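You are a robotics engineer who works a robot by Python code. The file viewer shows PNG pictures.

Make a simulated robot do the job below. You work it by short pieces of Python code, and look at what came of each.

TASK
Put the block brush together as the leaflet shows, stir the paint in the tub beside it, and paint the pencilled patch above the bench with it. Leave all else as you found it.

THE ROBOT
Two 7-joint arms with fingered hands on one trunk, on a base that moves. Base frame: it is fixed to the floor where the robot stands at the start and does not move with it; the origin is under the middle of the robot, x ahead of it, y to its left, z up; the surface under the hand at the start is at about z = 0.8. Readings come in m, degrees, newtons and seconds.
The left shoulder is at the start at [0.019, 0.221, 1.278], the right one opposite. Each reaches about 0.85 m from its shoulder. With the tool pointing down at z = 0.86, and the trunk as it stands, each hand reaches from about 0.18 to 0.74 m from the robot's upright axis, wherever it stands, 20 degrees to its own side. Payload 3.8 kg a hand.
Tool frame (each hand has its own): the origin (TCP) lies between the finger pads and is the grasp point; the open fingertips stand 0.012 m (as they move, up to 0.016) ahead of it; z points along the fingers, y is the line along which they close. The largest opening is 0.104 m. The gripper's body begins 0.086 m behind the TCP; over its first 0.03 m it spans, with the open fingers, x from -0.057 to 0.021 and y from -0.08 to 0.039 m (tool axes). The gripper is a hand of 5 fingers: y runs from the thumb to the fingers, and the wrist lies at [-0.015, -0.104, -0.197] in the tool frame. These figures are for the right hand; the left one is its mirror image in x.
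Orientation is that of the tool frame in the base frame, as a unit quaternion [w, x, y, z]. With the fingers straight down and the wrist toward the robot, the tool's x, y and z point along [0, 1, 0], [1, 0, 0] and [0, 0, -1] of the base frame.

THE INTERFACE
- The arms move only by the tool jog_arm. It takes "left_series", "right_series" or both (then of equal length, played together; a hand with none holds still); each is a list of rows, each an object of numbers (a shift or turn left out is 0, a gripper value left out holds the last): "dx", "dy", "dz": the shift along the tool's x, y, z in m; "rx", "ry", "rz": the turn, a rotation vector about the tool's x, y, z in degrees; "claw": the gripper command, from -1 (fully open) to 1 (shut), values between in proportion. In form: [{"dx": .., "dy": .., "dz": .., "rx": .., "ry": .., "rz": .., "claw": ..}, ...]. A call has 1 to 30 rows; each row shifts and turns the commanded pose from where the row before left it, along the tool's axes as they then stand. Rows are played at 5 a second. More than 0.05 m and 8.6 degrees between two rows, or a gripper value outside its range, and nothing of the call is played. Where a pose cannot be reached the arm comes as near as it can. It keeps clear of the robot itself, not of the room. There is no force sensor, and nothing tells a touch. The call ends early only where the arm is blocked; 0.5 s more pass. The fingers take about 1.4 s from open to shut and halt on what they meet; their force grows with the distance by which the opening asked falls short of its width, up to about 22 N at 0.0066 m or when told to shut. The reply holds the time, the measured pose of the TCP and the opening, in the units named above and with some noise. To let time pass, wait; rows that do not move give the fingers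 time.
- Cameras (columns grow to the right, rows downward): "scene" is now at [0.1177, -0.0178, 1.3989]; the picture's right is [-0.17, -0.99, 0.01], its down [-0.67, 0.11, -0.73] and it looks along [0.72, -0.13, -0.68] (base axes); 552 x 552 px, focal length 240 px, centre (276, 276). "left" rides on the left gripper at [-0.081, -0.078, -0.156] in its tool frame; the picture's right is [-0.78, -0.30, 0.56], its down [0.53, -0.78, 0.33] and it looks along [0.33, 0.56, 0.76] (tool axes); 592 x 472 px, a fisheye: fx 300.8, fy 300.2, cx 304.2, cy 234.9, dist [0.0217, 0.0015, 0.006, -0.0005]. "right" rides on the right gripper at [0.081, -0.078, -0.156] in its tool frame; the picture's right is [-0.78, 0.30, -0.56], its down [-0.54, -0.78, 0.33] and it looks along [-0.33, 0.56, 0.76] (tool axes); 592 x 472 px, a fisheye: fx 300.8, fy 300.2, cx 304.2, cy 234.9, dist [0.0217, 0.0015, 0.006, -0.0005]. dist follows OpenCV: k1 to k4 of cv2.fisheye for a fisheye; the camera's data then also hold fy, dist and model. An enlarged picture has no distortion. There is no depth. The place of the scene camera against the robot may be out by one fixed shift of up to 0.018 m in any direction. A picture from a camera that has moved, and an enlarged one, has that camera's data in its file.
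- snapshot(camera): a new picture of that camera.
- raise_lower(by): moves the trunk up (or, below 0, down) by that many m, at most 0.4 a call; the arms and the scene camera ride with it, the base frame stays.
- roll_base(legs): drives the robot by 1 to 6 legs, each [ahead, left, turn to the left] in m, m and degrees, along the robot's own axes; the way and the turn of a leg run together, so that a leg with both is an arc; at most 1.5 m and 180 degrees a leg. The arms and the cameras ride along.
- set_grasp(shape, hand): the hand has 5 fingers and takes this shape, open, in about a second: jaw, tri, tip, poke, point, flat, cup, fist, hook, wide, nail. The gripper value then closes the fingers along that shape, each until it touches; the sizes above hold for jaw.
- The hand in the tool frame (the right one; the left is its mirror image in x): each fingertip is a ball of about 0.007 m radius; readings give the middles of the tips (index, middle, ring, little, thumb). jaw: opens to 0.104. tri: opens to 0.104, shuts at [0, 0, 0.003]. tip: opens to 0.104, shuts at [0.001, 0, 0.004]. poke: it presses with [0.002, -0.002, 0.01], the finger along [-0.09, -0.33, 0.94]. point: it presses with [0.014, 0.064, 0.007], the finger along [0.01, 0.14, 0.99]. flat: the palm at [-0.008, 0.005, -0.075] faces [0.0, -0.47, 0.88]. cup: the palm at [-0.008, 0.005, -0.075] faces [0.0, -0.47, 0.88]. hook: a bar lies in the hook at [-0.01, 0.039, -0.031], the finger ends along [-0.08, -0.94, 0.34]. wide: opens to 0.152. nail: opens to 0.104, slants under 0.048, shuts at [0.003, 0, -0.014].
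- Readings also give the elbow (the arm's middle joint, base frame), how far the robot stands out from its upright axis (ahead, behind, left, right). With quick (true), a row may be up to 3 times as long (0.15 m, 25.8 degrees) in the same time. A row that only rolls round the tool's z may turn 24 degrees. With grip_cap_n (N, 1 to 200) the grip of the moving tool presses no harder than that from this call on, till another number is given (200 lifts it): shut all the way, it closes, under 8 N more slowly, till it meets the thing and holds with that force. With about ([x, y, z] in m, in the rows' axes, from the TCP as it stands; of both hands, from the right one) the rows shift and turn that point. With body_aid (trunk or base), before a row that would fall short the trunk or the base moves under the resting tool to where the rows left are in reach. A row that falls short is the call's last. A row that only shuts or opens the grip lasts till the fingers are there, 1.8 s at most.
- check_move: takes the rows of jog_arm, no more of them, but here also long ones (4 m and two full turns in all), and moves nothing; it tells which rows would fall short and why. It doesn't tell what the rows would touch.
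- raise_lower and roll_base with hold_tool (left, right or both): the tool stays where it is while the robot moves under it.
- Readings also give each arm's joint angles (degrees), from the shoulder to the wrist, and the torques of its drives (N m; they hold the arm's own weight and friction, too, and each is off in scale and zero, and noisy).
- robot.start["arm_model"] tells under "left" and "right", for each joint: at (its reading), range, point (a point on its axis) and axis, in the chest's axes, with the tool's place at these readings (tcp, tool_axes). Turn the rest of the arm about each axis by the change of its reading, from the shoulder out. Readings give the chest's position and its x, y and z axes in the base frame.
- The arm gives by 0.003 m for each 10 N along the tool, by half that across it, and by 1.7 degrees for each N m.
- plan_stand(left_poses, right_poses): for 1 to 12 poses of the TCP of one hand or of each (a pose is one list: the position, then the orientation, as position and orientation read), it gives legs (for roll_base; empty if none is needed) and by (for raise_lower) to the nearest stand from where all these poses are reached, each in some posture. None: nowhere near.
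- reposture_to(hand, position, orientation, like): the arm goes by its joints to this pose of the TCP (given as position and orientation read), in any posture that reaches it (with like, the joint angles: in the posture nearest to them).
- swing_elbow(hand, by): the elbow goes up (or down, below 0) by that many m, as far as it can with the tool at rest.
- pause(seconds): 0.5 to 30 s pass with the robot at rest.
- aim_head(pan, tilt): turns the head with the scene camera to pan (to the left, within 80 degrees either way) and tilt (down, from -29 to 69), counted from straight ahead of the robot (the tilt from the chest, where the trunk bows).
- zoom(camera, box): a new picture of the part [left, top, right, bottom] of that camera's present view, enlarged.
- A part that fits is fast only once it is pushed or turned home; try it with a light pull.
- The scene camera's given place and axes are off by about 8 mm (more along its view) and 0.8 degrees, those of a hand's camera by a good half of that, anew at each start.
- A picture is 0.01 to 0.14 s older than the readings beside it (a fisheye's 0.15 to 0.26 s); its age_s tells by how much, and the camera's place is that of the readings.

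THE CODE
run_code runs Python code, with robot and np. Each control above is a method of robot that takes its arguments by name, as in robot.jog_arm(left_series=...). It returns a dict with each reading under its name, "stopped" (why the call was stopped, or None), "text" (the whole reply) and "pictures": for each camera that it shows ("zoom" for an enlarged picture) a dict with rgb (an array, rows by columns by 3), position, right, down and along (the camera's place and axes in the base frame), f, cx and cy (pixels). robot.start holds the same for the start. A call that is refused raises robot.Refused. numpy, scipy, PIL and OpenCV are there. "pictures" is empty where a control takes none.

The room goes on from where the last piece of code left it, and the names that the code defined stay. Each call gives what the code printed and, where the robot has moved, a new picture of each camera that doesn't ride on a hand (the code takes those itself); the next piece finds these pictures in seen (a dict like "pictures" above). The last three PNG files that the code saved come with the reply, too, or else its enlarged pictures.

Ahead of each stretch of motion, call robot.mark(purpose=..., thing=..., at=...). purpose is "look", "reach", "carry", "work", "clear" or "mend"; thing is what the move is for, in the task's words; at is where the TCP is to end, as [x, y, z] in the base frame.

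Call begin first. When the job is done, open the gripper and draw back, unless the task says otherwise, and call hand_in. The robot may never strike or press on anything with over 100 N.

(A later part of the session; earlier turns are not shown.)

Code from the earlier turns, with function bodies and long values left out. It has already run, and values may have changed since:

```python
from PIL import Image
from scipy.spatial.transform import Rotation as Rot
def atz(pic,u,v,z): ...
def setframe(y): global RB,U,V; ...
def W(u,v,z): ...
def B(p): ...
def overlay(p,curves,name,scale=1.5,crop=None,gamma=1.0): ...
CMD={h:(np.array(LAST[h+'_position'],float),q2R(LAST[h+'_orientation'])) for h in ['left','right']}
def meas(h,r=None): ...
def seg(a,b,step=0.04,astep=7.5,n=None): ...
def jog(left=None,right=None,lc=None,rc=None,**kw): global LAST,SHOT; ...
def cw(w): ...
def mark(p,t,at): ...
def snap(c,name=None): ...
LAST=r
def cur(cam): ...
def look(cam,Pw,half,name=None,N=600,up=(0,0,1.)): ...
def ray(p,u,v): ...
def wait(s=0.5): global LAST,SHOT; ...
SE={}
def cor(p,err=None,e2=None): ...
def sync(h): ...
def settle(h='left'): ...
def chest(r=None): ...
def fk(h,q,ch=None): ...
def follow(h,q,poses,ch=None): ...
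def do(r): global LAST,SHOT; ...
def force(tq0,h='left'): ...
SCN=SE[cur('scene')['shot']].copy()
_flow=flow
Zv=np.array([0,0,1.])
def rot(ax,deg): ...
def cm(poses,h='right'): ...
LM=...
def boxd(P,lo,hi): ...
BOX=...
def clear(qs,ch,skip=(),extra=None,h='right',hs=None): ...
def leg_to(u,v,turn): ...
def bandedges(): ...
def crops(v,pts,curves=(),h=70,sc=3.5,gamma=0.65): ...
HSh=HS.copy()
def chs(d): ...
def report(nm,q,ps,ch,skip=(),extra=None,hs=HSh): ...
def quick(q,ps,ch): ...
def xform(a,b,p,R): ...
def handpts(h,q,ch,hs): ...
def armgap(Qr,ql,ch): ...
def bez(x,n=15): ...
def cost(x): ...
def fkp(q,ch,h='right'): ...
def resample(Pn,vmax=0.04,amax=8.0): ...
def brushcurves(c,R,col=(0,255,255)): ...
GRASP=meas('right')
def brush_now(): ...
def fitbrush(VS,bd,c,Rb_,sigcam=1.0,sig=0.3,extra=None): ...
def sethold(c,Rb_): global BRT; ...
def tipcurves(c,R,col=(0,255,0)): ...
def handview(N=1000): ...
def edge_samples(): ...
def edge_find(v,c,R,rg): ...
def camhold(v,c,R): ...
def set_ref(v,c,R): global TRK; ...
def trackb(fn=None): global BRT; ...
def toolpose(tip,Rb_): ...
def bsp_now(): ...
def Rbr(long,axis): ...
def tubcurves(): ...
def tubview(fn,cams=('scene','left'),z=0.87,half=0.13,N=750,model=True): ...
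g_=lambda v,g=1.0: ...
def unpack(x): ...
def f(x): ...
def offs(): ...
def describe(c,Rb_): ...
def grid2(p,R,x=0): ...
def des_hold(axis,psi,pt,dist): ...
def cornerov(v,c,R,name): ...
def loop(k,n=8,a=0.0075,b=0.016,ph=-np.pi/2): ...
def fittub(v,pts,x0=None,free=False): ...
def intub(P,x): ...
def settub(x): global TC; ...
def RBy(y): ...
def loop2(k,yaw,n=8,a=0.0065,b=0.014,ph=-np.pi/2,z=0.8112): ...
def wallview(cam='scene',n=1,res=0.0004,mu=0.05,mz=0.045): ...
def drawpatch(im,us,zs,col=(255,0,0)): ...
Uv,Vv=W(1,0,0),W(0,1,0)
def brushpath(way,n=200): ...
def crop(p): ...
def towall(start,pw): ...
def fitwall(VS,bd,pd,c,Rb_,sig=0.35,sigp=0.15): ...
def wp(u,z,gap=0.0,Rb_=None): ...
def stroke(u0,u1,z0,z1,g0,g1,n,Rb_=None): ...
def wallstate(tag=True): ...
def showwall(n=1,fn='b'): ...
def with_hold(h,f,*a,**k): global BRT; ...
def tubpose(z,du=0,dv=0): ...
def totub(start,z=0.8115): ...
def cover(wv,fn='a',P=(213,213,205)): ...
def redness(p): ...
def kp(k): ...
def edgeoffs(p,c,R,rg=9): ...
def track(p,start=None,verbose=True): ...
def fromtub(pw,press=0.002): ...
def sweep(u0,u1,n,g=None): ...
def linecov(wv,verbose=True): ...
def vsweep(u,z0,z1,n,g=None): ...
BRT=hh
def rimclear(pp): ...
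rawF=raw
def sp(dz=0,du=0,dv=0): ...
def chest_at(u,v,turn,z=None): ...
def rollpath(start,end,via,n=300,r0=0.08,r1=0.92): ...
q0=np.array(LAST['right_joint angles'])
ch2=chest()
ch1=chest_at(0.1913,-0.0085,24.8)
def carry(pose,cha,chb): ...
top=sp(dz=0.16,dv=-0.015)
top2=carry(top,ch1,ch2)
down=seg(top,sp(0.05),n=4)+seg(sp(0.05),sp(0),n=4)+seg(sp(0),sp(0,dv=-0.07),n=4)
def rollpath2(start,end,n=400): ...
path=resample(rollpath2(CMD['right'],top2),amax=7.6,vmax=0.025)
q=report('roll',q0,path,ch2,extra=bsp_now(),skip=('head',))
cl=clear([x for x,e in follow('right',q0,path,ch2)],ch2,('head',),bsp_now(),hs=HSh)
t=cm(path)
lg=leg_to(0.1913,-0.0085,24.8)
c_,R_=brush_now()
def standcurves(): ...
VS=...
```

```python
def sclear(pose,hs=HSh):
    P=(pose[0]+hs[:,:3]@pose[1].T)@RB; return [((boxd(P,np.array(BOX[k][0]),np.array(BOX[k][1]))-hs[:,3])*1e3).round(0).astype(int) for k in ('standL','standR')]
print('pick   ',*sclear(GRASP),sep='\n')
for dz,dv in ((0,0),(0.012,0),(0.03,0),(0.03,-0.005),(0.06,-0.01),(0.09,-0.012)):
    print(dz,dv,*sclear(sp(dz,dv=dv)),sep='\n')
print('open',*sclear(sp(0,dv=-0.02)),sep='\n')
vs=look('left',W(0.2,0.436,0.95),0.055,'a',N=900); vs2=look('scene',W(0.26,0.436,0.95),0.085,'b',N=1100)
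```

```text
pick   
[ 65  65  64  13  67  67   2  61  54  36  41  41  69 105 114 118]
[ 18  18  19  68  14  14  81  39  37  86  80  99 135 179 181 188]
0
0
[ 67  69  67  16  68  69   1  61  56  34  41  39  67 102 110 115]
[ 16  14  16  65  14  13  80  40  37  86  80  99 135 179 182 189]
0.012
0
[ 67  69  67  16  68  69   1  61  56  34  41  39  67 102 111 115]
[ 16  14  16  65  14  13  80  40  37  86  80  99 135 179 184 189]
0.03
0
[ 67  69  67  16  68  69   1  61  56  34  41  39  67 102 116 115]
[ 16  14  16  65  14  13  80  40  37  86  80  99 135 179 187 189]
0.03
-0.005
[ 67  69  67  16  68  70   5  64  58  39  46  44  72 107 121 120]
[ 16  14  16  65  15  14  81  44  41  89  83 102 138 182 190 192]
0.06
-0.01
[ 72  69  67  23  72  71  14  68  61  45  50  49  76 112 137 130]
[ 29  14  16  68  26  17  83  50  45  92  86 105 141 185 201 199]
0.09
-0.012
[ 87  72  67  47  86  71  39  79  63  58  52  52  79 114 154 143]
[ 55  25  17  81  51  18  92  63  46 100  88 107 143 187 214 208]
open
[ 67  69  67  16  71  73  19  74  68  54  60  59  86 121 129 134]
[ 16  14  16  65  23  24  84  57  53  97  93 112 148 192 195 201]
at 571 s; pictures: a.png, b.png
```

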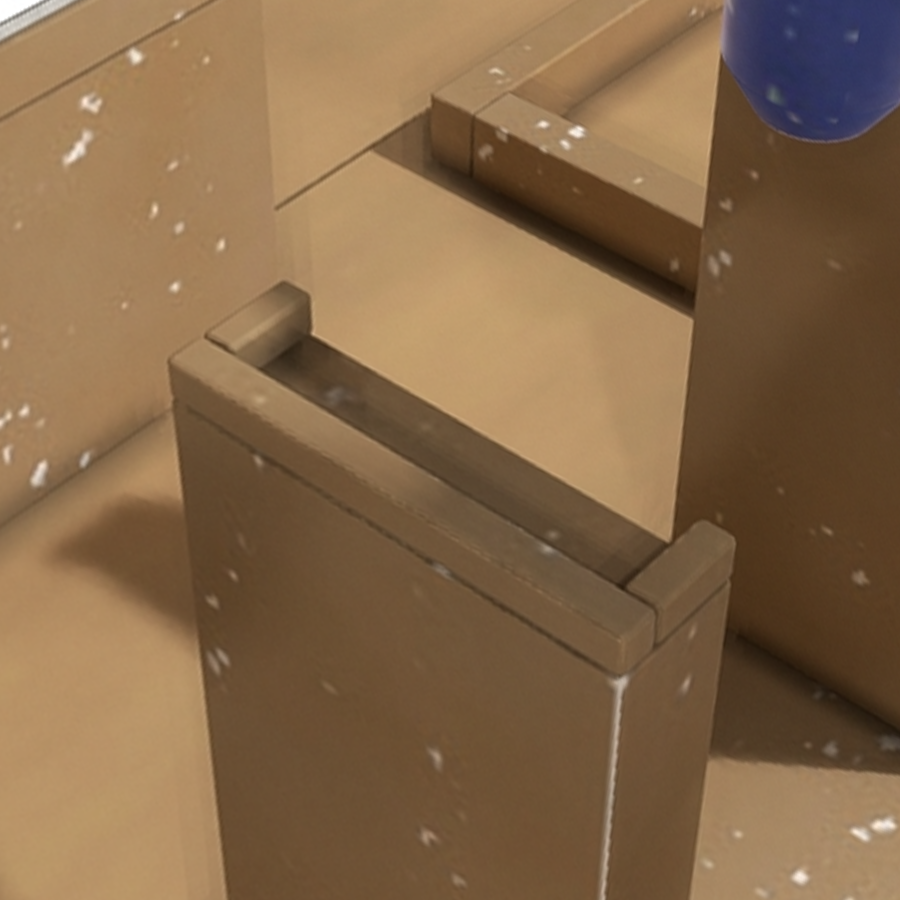

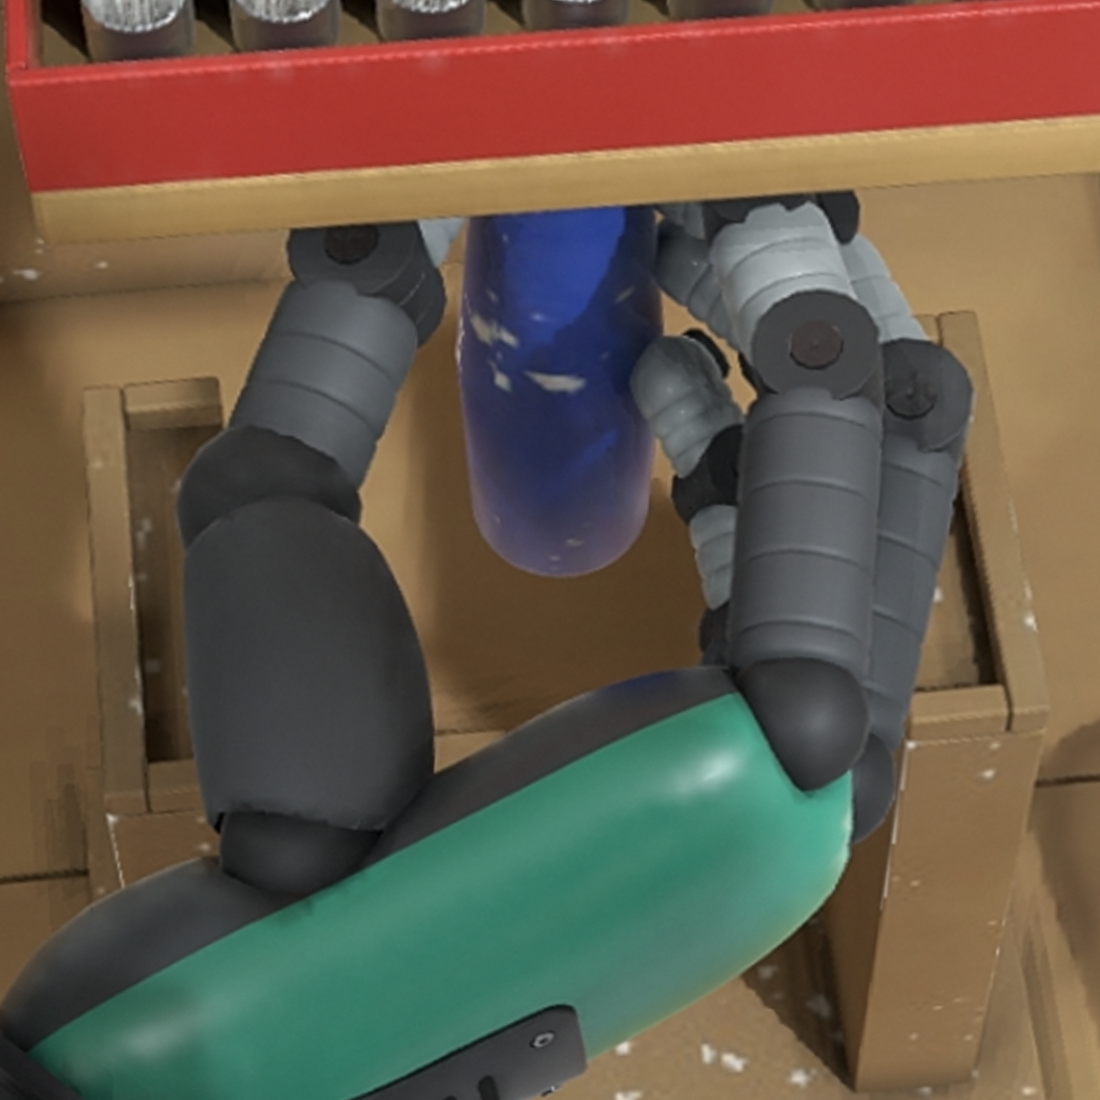

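```python
e=sp(0.0145,du=0.001,dv=-0.001)
ps=_flow(CMD['right'],[sp(0.06,du=0.003,dv=-0.009)[0],sp(0.025,du=0.002,dv=-0.005)[0],e[0]],e[1],rot=(0,0.5),rad=0.02,vmax=0.035,v0=0.015,v1=0.004,acc=0.4)
q0=np.array(LAST['right_joint angles']); report('down',q0,ps,chest(),skip=('head',)); t=cm(ps); print(t[:60])
if t.startswith('every row'):
    mark('carry','brush',sp(0)[0])
    r=jog(right=ps); settle('right'); print(LAST['right_fingertips'],LAST['right_joint torques'])
    c_,R_=brush_now(); print(B(c_),[B(R_[:,i]).round(3) for i in range(3)])
    SE[cur('scene')['shot']]=SCN.copy()
    VS={'scene':look('scene',W(0.26,0.436,0.96),0.085,N=1200),'left':look('left',W(0.245,0.436,0.955),0.075,N=1200),'right':look('right',W(0.25,0.436,0.96),0.085,N=1200)}
    for k,n in zip(VS,'abc'): overlay(VS[k],[],n,scale=1,gamma=0.8)
```

```text
down   9 [ -1.  -4. -26.  59.  82. 102.  33.] err 0.000 marg 13 body 0.187 dq 8 {'bench': 0.036, 'standL': 0.003, 'standR': 0.011}
every row is in reach
right fingertips at the last pose, as 
right at [0.2624 0.4329 0.9288] err mm [-0.091  -1.3466 -0.4355] deg [0.01 0.06 0.05] w 0.0137 t 573.6
settled [0.2634 0.435  0.9279] err [ 0.9819  0.8096 -1.3355] [-0.15  0.11  0.05] w 0.0137 tips [0.006, 0.0127, 0.0045] [-0.0001, -0.017, 0.0026] q [0.8, -1.8, -30.8, 58.2, 87.0, 105.0, 33.2]
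[[0.006, 0.0127, 0.0045], [-0.0115, 0.0132, 0.004], [-0.0278, 0.014, 0.0006], [-0.0436, 0.0109, -0.0123], [-0.0001, -0.017, 0.0026]] [8.62, -2.9, 0.74, 6.32, -1.49, 0.73, 0.15]
[0.2612 0.4356 0.9817] [array([ 1.   ,  0.003, -0.002]), array([-0.003,  1.   , -0.003]), array([0.002, 0.003, 1.   ])]
at 574 s; pictures: scene, a.png, b.png, c.png
```

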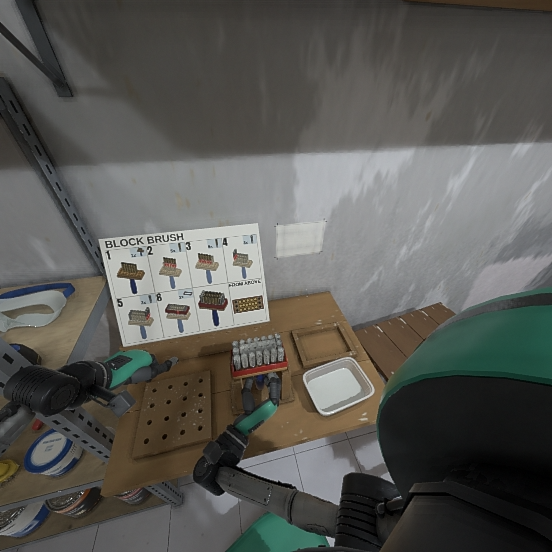

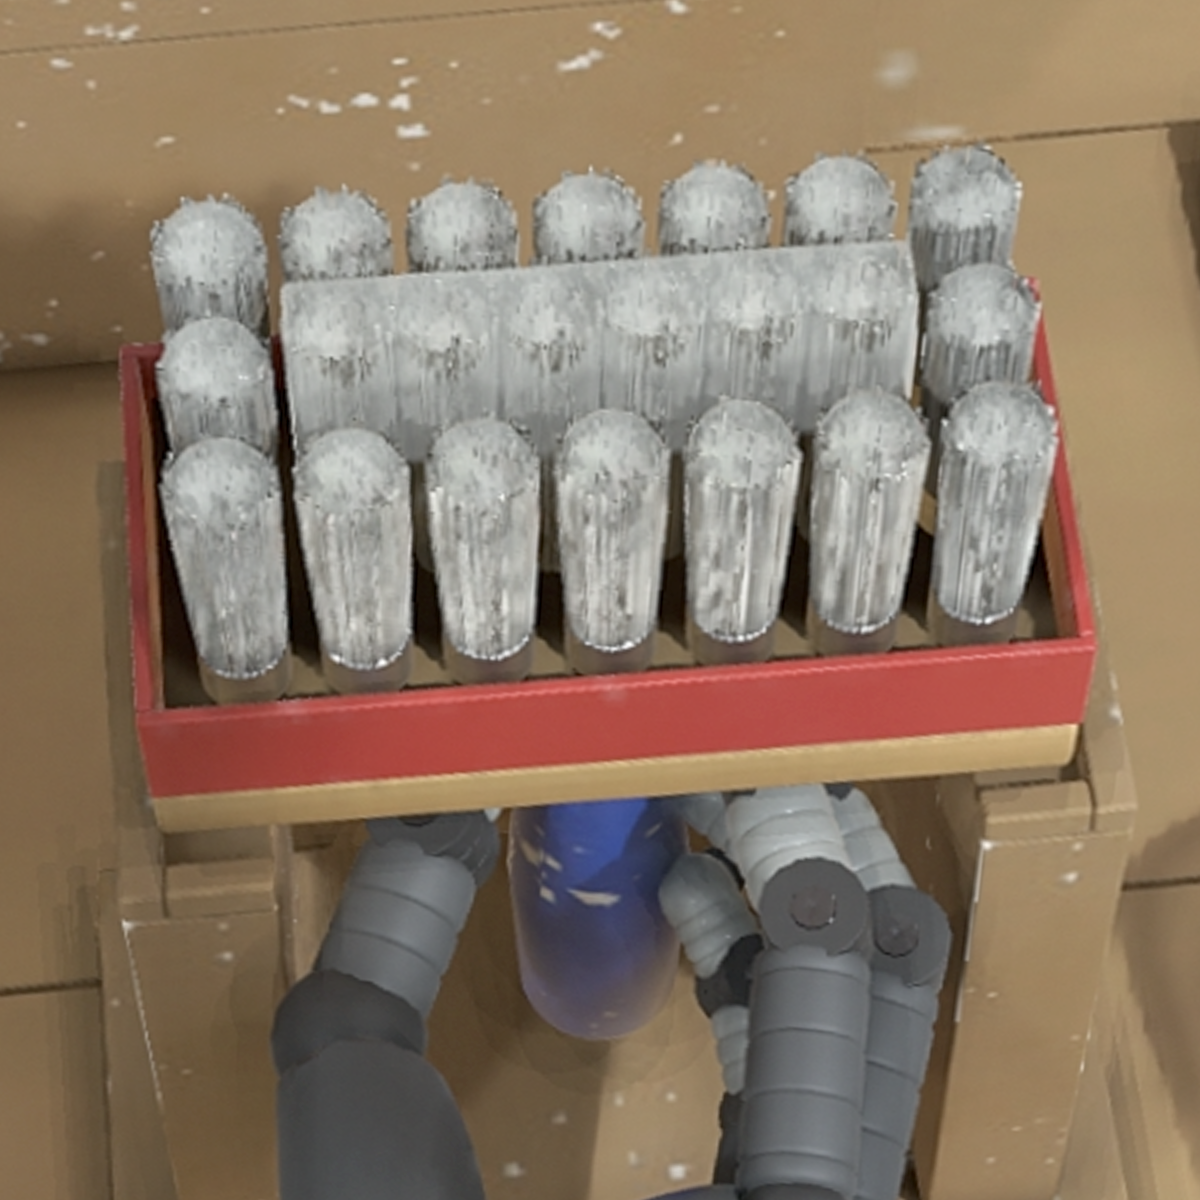

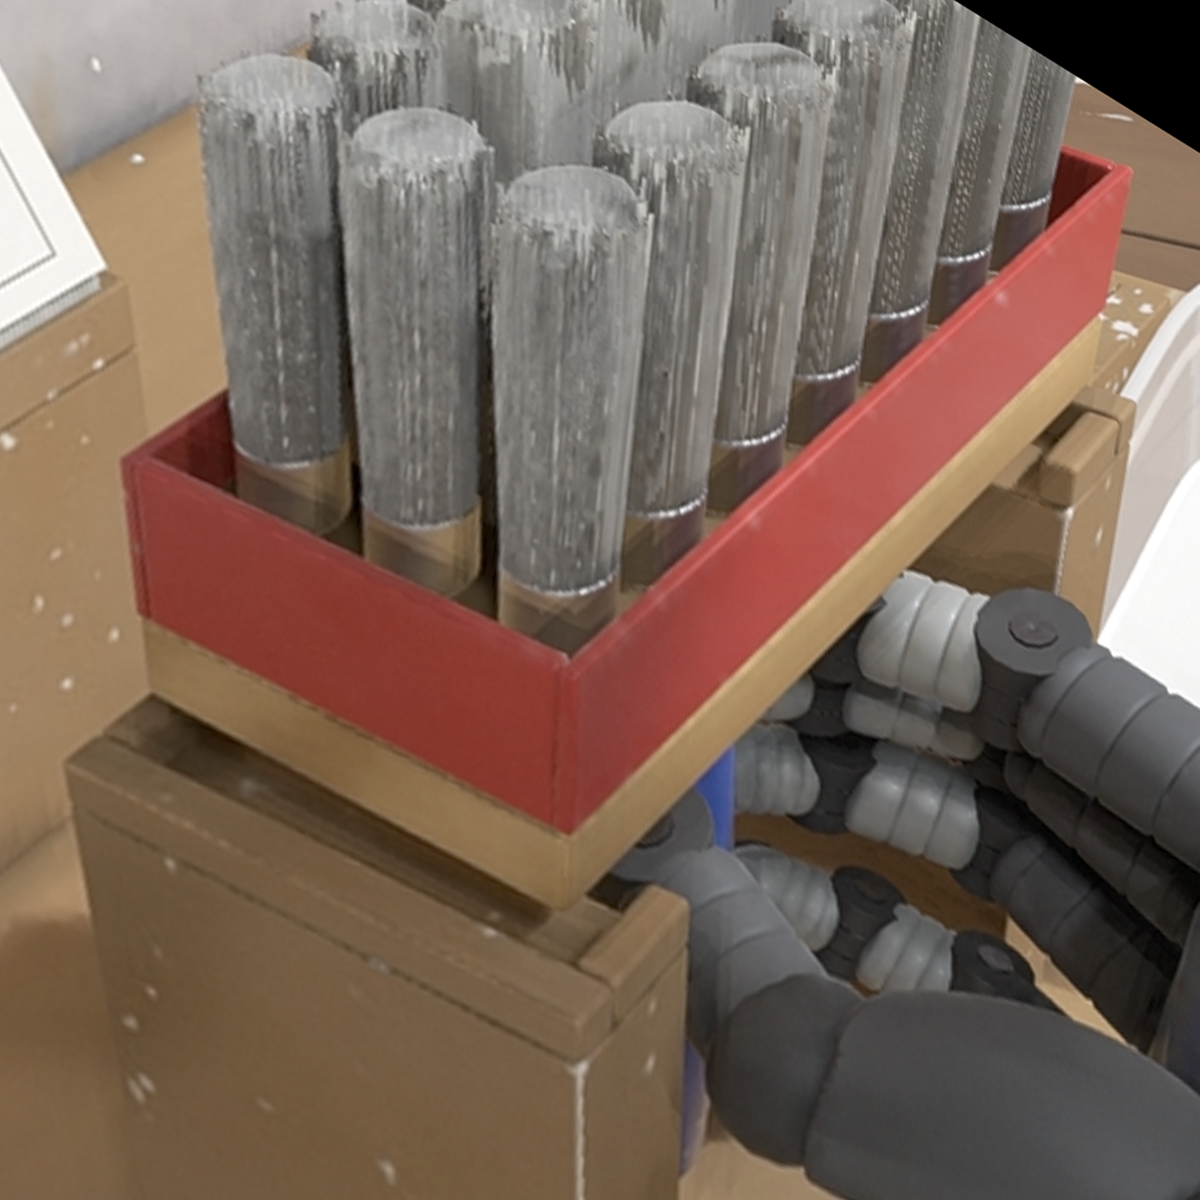

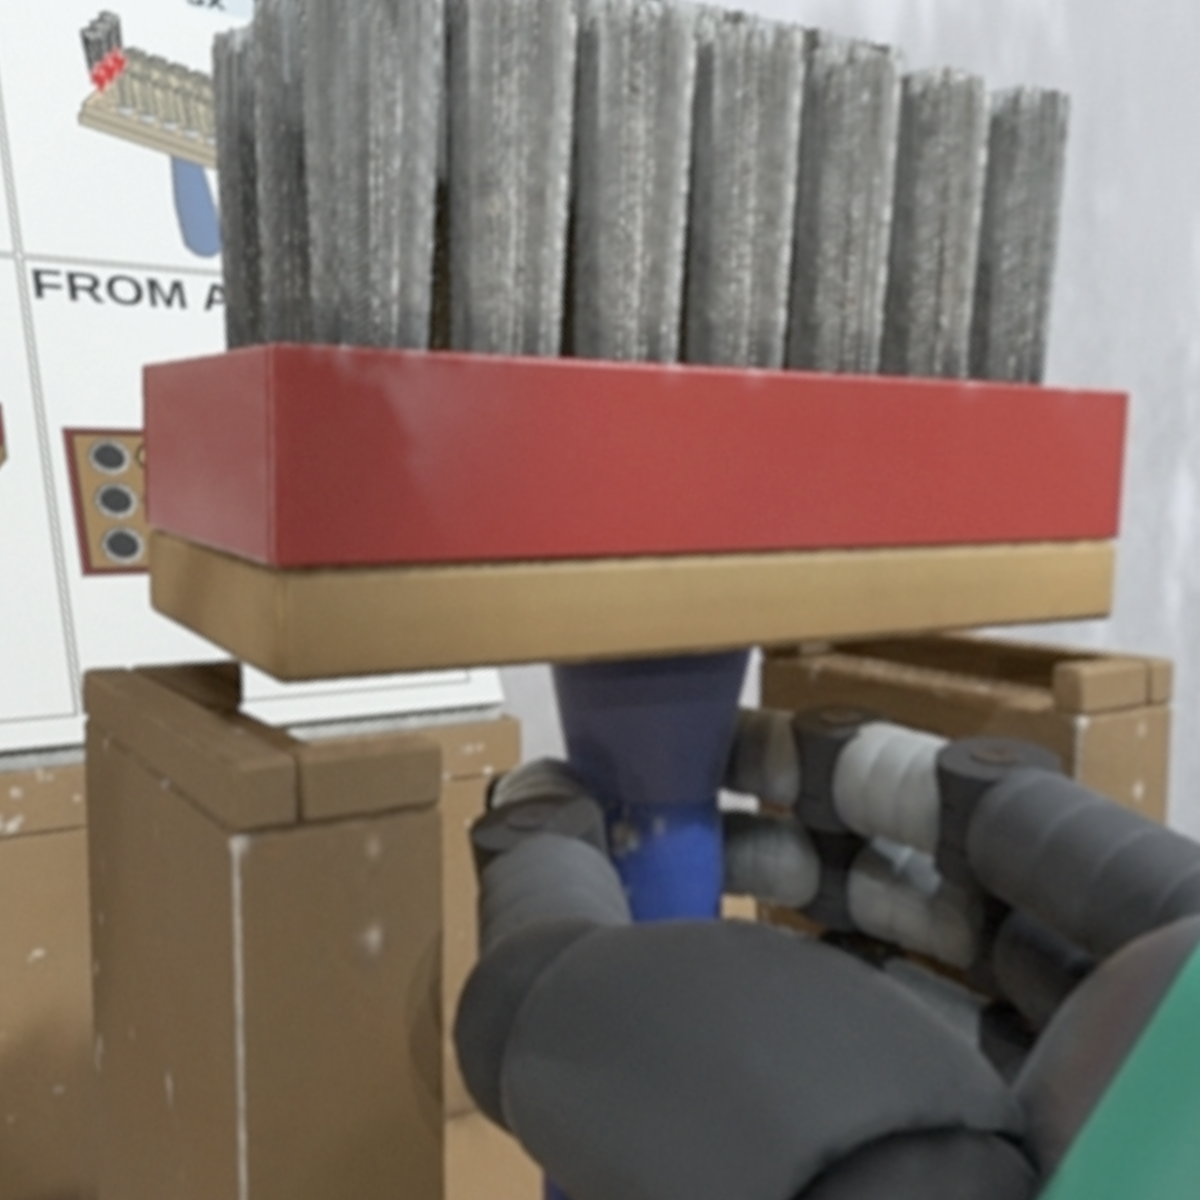

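```python
bd={'scene':{'FL':(136,713),'FR':(1096,642),'BL':(120,347),'fl':(151,799),'fr':(1083,722),'kfl':(157,833),'kfr':(1076,764),'BR':(1038,279)},
    'left':{'FL':(568,668),'BL':(121,459),'FR':(1132,170),'fl':(570,835),'bl':(139,617),'fr':(1103,315),'kfl':(568,913),'kbl':(149,692),'kfr':(1092,386)},
    'right':{'FL':(272,342),'FR':(1129,393),'BL':(142,367),'fl':(274,568),'fr':(1118,540),'bl':(145,526),'kfl':(281,681),'kfr':(1112,614),'kbl':(152,604)}}
c8,R8=fitbrush(VS,bd,c_,R_,sigcam=1.0,sig=0.3)
print([B(R8[:,i]).round(4) for i in range(3)])
Q={k:cor(v) for k,v in VS.items()}
def T3(d):
    A=np.zeros((3,3)); b=np.zeros(3); rs=[ray(Q[k],*px) for k,px in d.items()]
    for o,dd in rs: dd=dd/np.linalg.norm(dd); M=np.eye(3)-np.outer(dd,dd); A+=M; b+=M@o
    P=np.linalg.solve(A,b); return B(P).round(4),[round(float(np.linalg.norm(np.cross(P-o,dd/np.linalg.norm(dd))))*1e3,2) for o,dd in rs]
print('pocket FL',T3({'scene':(164,866),'left':(578,963)}))
print('pocket FR',T3({'scene':(1089,783),'left':(1075,400)}))
print('outer FL top',T3({'scene':(121,884),'left':(585,1012),'right':(240,767)}))
print('outer FL seat',T3({'scene':(125,922),'left':(580,1062),'right':(237,836)}))
print('outer FR seat',T3({'scene':(1132,832),'right':(1170,705)}))
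print('inner FR seat',T3({'scene':(987,843),'left':(1066,508),'right':(1082,717)}))
print('outer BL top',T3({'left':(66,764),'right':(85,675)}))
print('pocket BL',B(atz(Q['left'],128,745,0.953)))
for k in ('kfl','kfr','kbl','kbr'): print(k,B(c8+R8@kp(k)).round(4))
print('block FL',T3({'scene':(157,833),'left':(568,913),'right':(281,681)}),'FR',T3({'scene':(1076,764),'left':(1092,386),'right':(1112,614)}),'BL',T3({'left':(149,692),'right':(152,604)}))
```

```text
brush [0.2579 0.4335 0.9834] moved [-3.3 -2.1  1.7] turned [ 1.88  0.22 -0.9 ] rms 1.13 sd [0.75 0.82 0.86 0.14 0.24 0.14]
[[-0.5  0.6  0.7  0.2 -1.2  4.2]
 [ 0.5  0.3  0.2  0.5  0.7 -2.7]
 [-1.6 -1.2  0.1 -0.2  0.7 -0.1]]
[array([ 0.9999, -0.0122, -0.0058]), array([0.0123, 0.9995, 0.0302]), array([ 0.0054, -0.0302,  0.9995])]
pocket FL (array([0.1941, 0.4043, 0.9525]), [0.03, 0.03])
pocket FR (array([0.3236, 0.4058, 0.9524]), [1.68, 1.68])
outer FL top (array([0.1886, 0.4009, 0.9521]), [1.32, 1.05, 0.56])
outer FL seat (array([0.188 , 0.3999, 0.9453]), [0.15, 0.22, 0.15])
outer FR seat (array([0.3295, 0.3999, 0.9447]), [0.31, 0.31])
inner FR seat (array([0.3092, 0.4004, 0.945 ]), [0.48, 0.65, 0.22])
outer BL top (array([0.1878, 0.4724, 0.9514]), [0.14, 0.14])
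pocket BL [0.1932 0.4673 0.953 ]
kfl [0.1944 0.406  0.9596]
kfr [0.3203 0.4045 0.9589]
kbl [0.1952 0.4639 0.9614]
kbr [0.321  0.4624 0.9606]
block FL (array([0.1942, 0.4058, 0.9589]), [0.44, 0.21, 0.32]) FR (array([0.3208, 0.4041, 0.9584]), [0.39, 0.28, 0.45]) BL (array([0.195 , 0.4642, 0.9615]), [0.26, 0.26])
at 574 s; pictures: none, as the robot has not moved
```

```python
sethold(c8,R8)
cP=W(0.2589,0.4361,0.9685)
def sp2(dz): return toolpose(cP+[0,0,dz+0.056],Rbr(Uv,Zv))
pm,Rm=meas('right'); dP=CMD['right'][0]-pm; dR=CMD['right'][1]@Rm.T
def cmdfor(pose): return pose[0]+dP*[1,1,1],dR@pose[1]
ps=[seg(CMD['right'],cmdfor(sp2(0.0125)),n=2)[0],cmdfor(sp2(0.0125)),cmdfor(sp2(0.0105)),cmdfor(sp2(0.007)),cmdfor(sp2(0.003)),cmdfor(sp2(0.0005)),cmdfor(sp2(-0.0007))]
print(B(ps[-1][0]),*sclear(sp2(0)))
tqS=np.array(LAST['right_joint torques'])
mark('carry','brush',ps[-1][0])
r=jog(right=ps); settle('right'); print(LAST['right_fingertips'],LAST['right_joint torques'],force(tqS,'right'))
c_,R_=brush_now(); print(B(c_),[B(R_[:,i]).round(3) for i in range(3)])
SE[cur('scene')['shot']]=SCN.copy()
VS={'scene':look('scene',W(0.26,0.436,0.96),0.085,N=1000),'left':look('left',W(0.245,0.436,0.955),0.075,N=1000),'right':look('right',W(0.25,0.436,0.96),0.085,N=1000)}
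for k,n in zip(VS,'abc'): overlay(VS[k],[],n,scale=1,gamma=0.8)
```

```text
in tool [55.3 -3.2  6.7] axis [0.99  0.047 0.134] neck [ 3.3 -5.7 -0.3]
[0.2638 0.4352 0.9136] [ 70  72  70  19  71  73   4  64  60  35  44  40  68 103 107 113] [ 13  11  12  62  10   9  76  37  35  82  77  96 132 176 178 185]
right at [0.2626 0.4346 0.9147] err mm [-1.1703 -0.625   1.0633] deg [-0.16  0.24  0.  ] w 0.0133 t 575.7
settled [0.2626 0.4346 0.9147] err [-1.1703 -0.625   1.0633] [-0.16  0.24  0.  ] w 0.0133 tips [0.006, 0.0127, 0.0045] [-0.0001, -0.017, 0.0026] q [1.9, -1.5, -32.1, 55.3, 89.5, 104.3, 34.2]
[[0.006, 0.0127, 0.0045], [-0.0115, 0.0132, 0.004], [-0.0278, 0.014, 0.0006], [-0.0431, 0.0109, -0.0124], [-0.0001, -0.017, 0.0026]] [6.81, -2.59, 0.65, 4.76, -0.53, 0.0, 0.0] [ 0.2156  0.7982 -5.8019]
[0.2569 0.4347 0.9702] [array([ 1.   , -0.001, -0.002]), array([ 0.001,  1.   , -0.   ]), array([0.002, 0.   , 1.   ])]
at 576 s; pictures: scene, a.png, b.png, c.png
```

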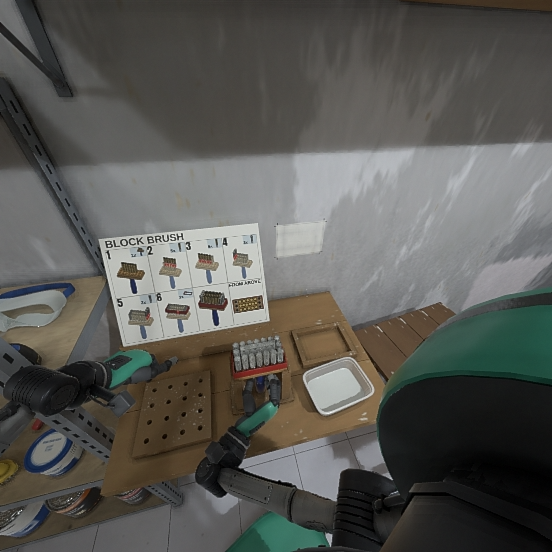

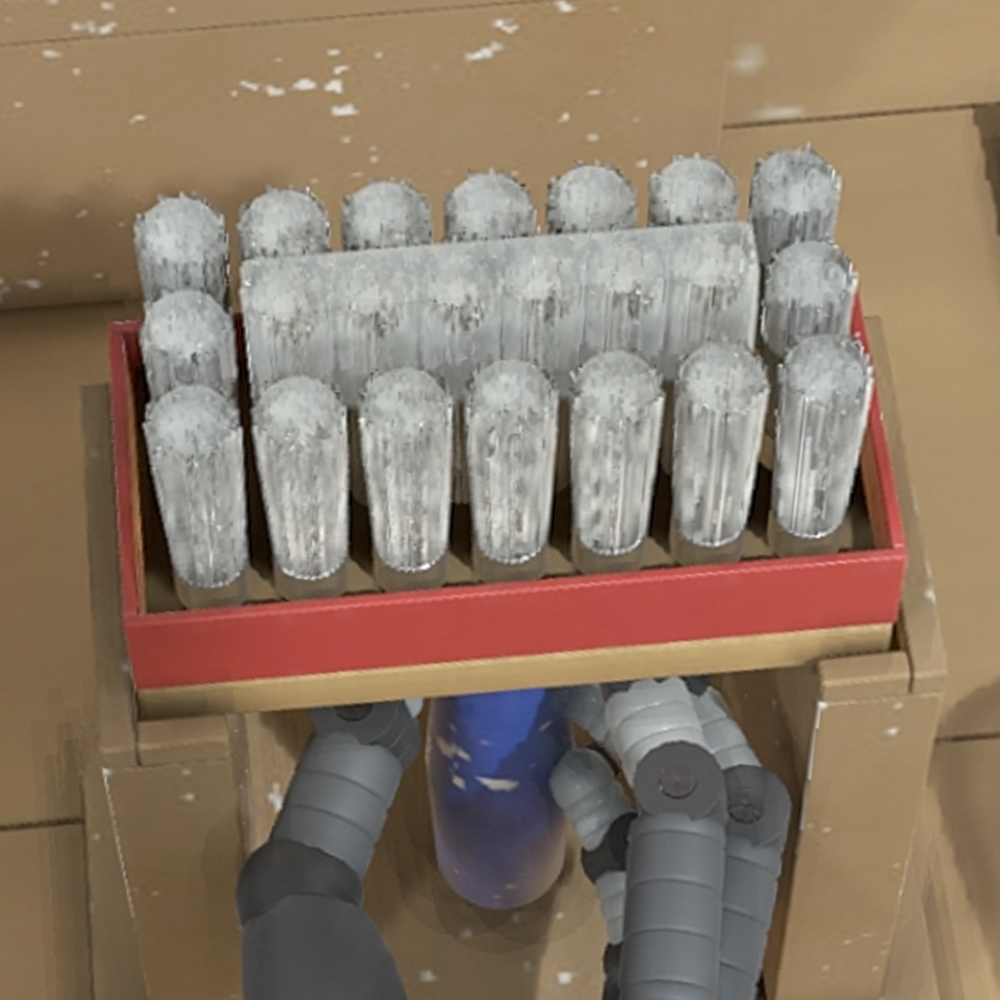

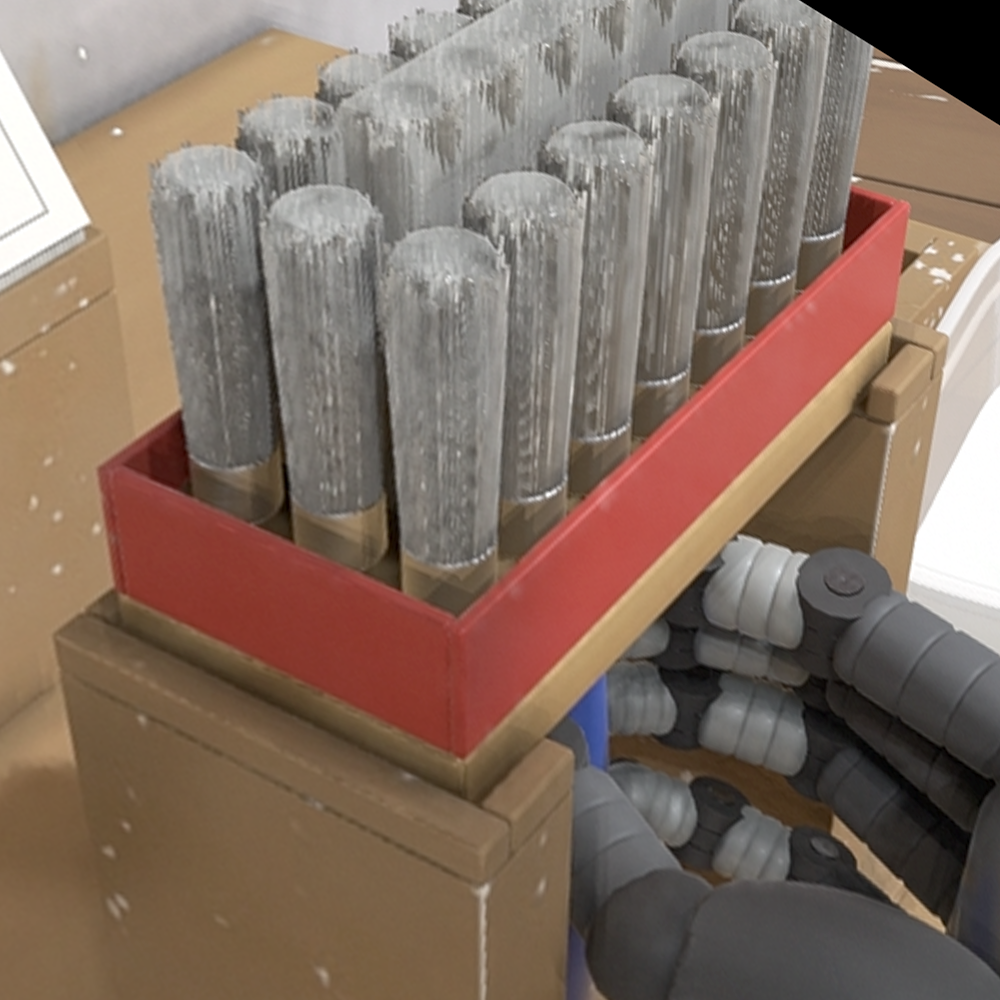

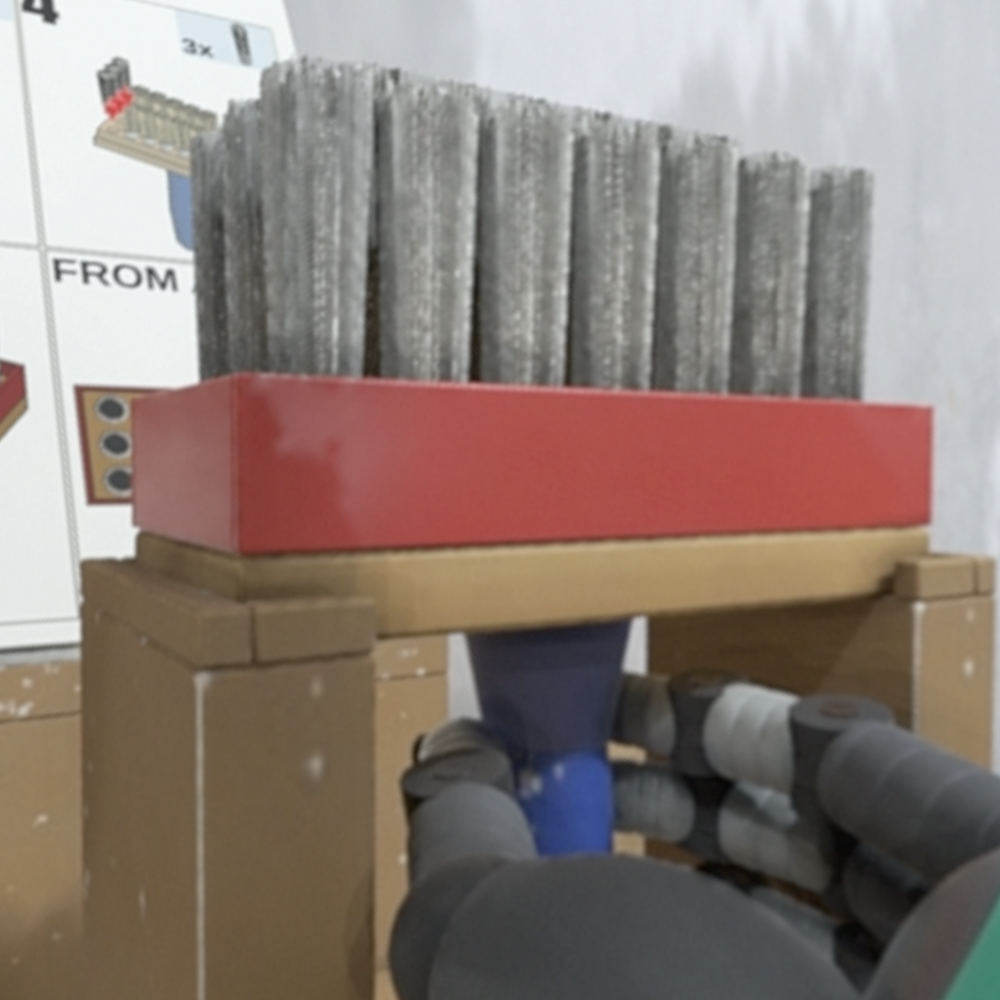

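```python
p0,R0=CMD['right']
pe_=W(0.355,0.325,1.03); Re_=rot(Vv,-20)@R0
out=[(p0,R0)]+[(p0-Vv*d+Uv*0.001,R0) for d in (0.006,0.02,0.042)]
out+=_flow(out[-1],[p0-Vv*0.085+[0,0,0.008],pe_],Re_,rot=(0.3,1.0),rad=0.03,v0=0.025,vmax=0.04)
rc=[cw(0.030),None,None,None]+[None,None]+[-1]+[None]*(len(out)-7)
q0=np.array(LAST['right_joint angles']); report('out',q0,out[:4],chest(),skip=()); report('out',q0,out,chest(),skip=())
HSo=np.vstack([HSh,[[0.006,0.062,0.003,0.01],[-0.028,0.062,0,0.01],[0,-0.062,0.002,0.011],[0.003,-0.058,-0.04,0.012]]])
print([(B(p).round(3).tolist(),int(min(x.min() for x in sclear((p,R),HSo)))) for p,R in out])
t=cm(out); print(t[:200])
if t.startswith('every row'):
    mark('clear','brush',pe_)
    r=jog(right=out,rc=rc); settle('right')
    r=do(robot.set_grasp(shape='jaw',hand='left')); wait()
    print(LAST['left_fingertips'],LAST['left_gripper_width'],LAST['right_gripper_width'])
    SE[cur('scene')['shot']]=SCN.copy()
    VS={'scene':look('scene',W(0.26,0.436,0.97),0.11,N=1000),'left':look('left',W(0.25,0.436,0.95),0.12,N=1000)}
    for k,n in zip(VS,'ab'): overlay(VS[k],[],n,scale=1,gamma=0.85)
    look('scene',W(0.33,0.56,0.9),0.36,'c',N=1300)
```

```text
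out    4 [ -4.  -1. -34.  60.  88. 108.  34.] err 0.000 marg 7 body 0.186 dq 3 {'bench': 0.027, 'standL': 0.004, 'standR': 0.01, 'head': 0.015}
out    10 [-28.  20. -35. 101.  74. 113.   5.] err 0.000 marg 2 body 0.163 dq 11 {'bench': 0.027, 'standL': 0.004, 'standR': 0.01, 'tub': 0.074, 'head': 0.015}
[([0.264, 0.435, 0.914], -19), ([0.265, 0.429, 0.914], -18), ([0.265, 0.415, 0.914], -18), ([0.265, 0.393, 0.914], -15), ([0.265, 0.363, 0.92], 15), ([0.284, 0.345, 0.945], 36), ([0.308, 0.338, 0.974], 53), ([0.331, 0.332, 1.001], 65), ([0.346, 0.328, 1.019], 69), ([0.355, 0.325, 1.03], 74)]
every row is in reach
right fingertips at the last pose, as now bent (base frame): [[0.438, -0.219, 1.04], [0.442, -0.224, 1.025], [0.443, -0.232, 1.009], [0.434, -0.238, 0.992], [0.432, -0.193, 1.023
right at [0.3558 0.3234 1.0283] err mm [ 0.814  -1.6062 -1.7   ] deg [-0.22  0.39  0.19] w 0.0939 t 579.7
settled [0.3548 0.3242 1.0297] err [-0.1532 -0.791  -0.3   ] [-0.03  0.35  0.06] w 0.0939 tips [0.0059, 0.0587, 0.0015] [0.0003, -0.0588, 0.001] q [-33.1, 12.4, -27.5, 100.5, 67.2, 105.4, 8.1]
[[-0.0057, 0.0584, 0.0035], [0.0117, 0.0587, 0.004], [0.0281, 0.0586, 0.0004], [0.0432, 0.0567, -0.0196], [-0.0001, -0.059, 0.0019]] 0.1015 0.0939
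at 587 s; pictures: scene, a.png, b.png, c.png
```

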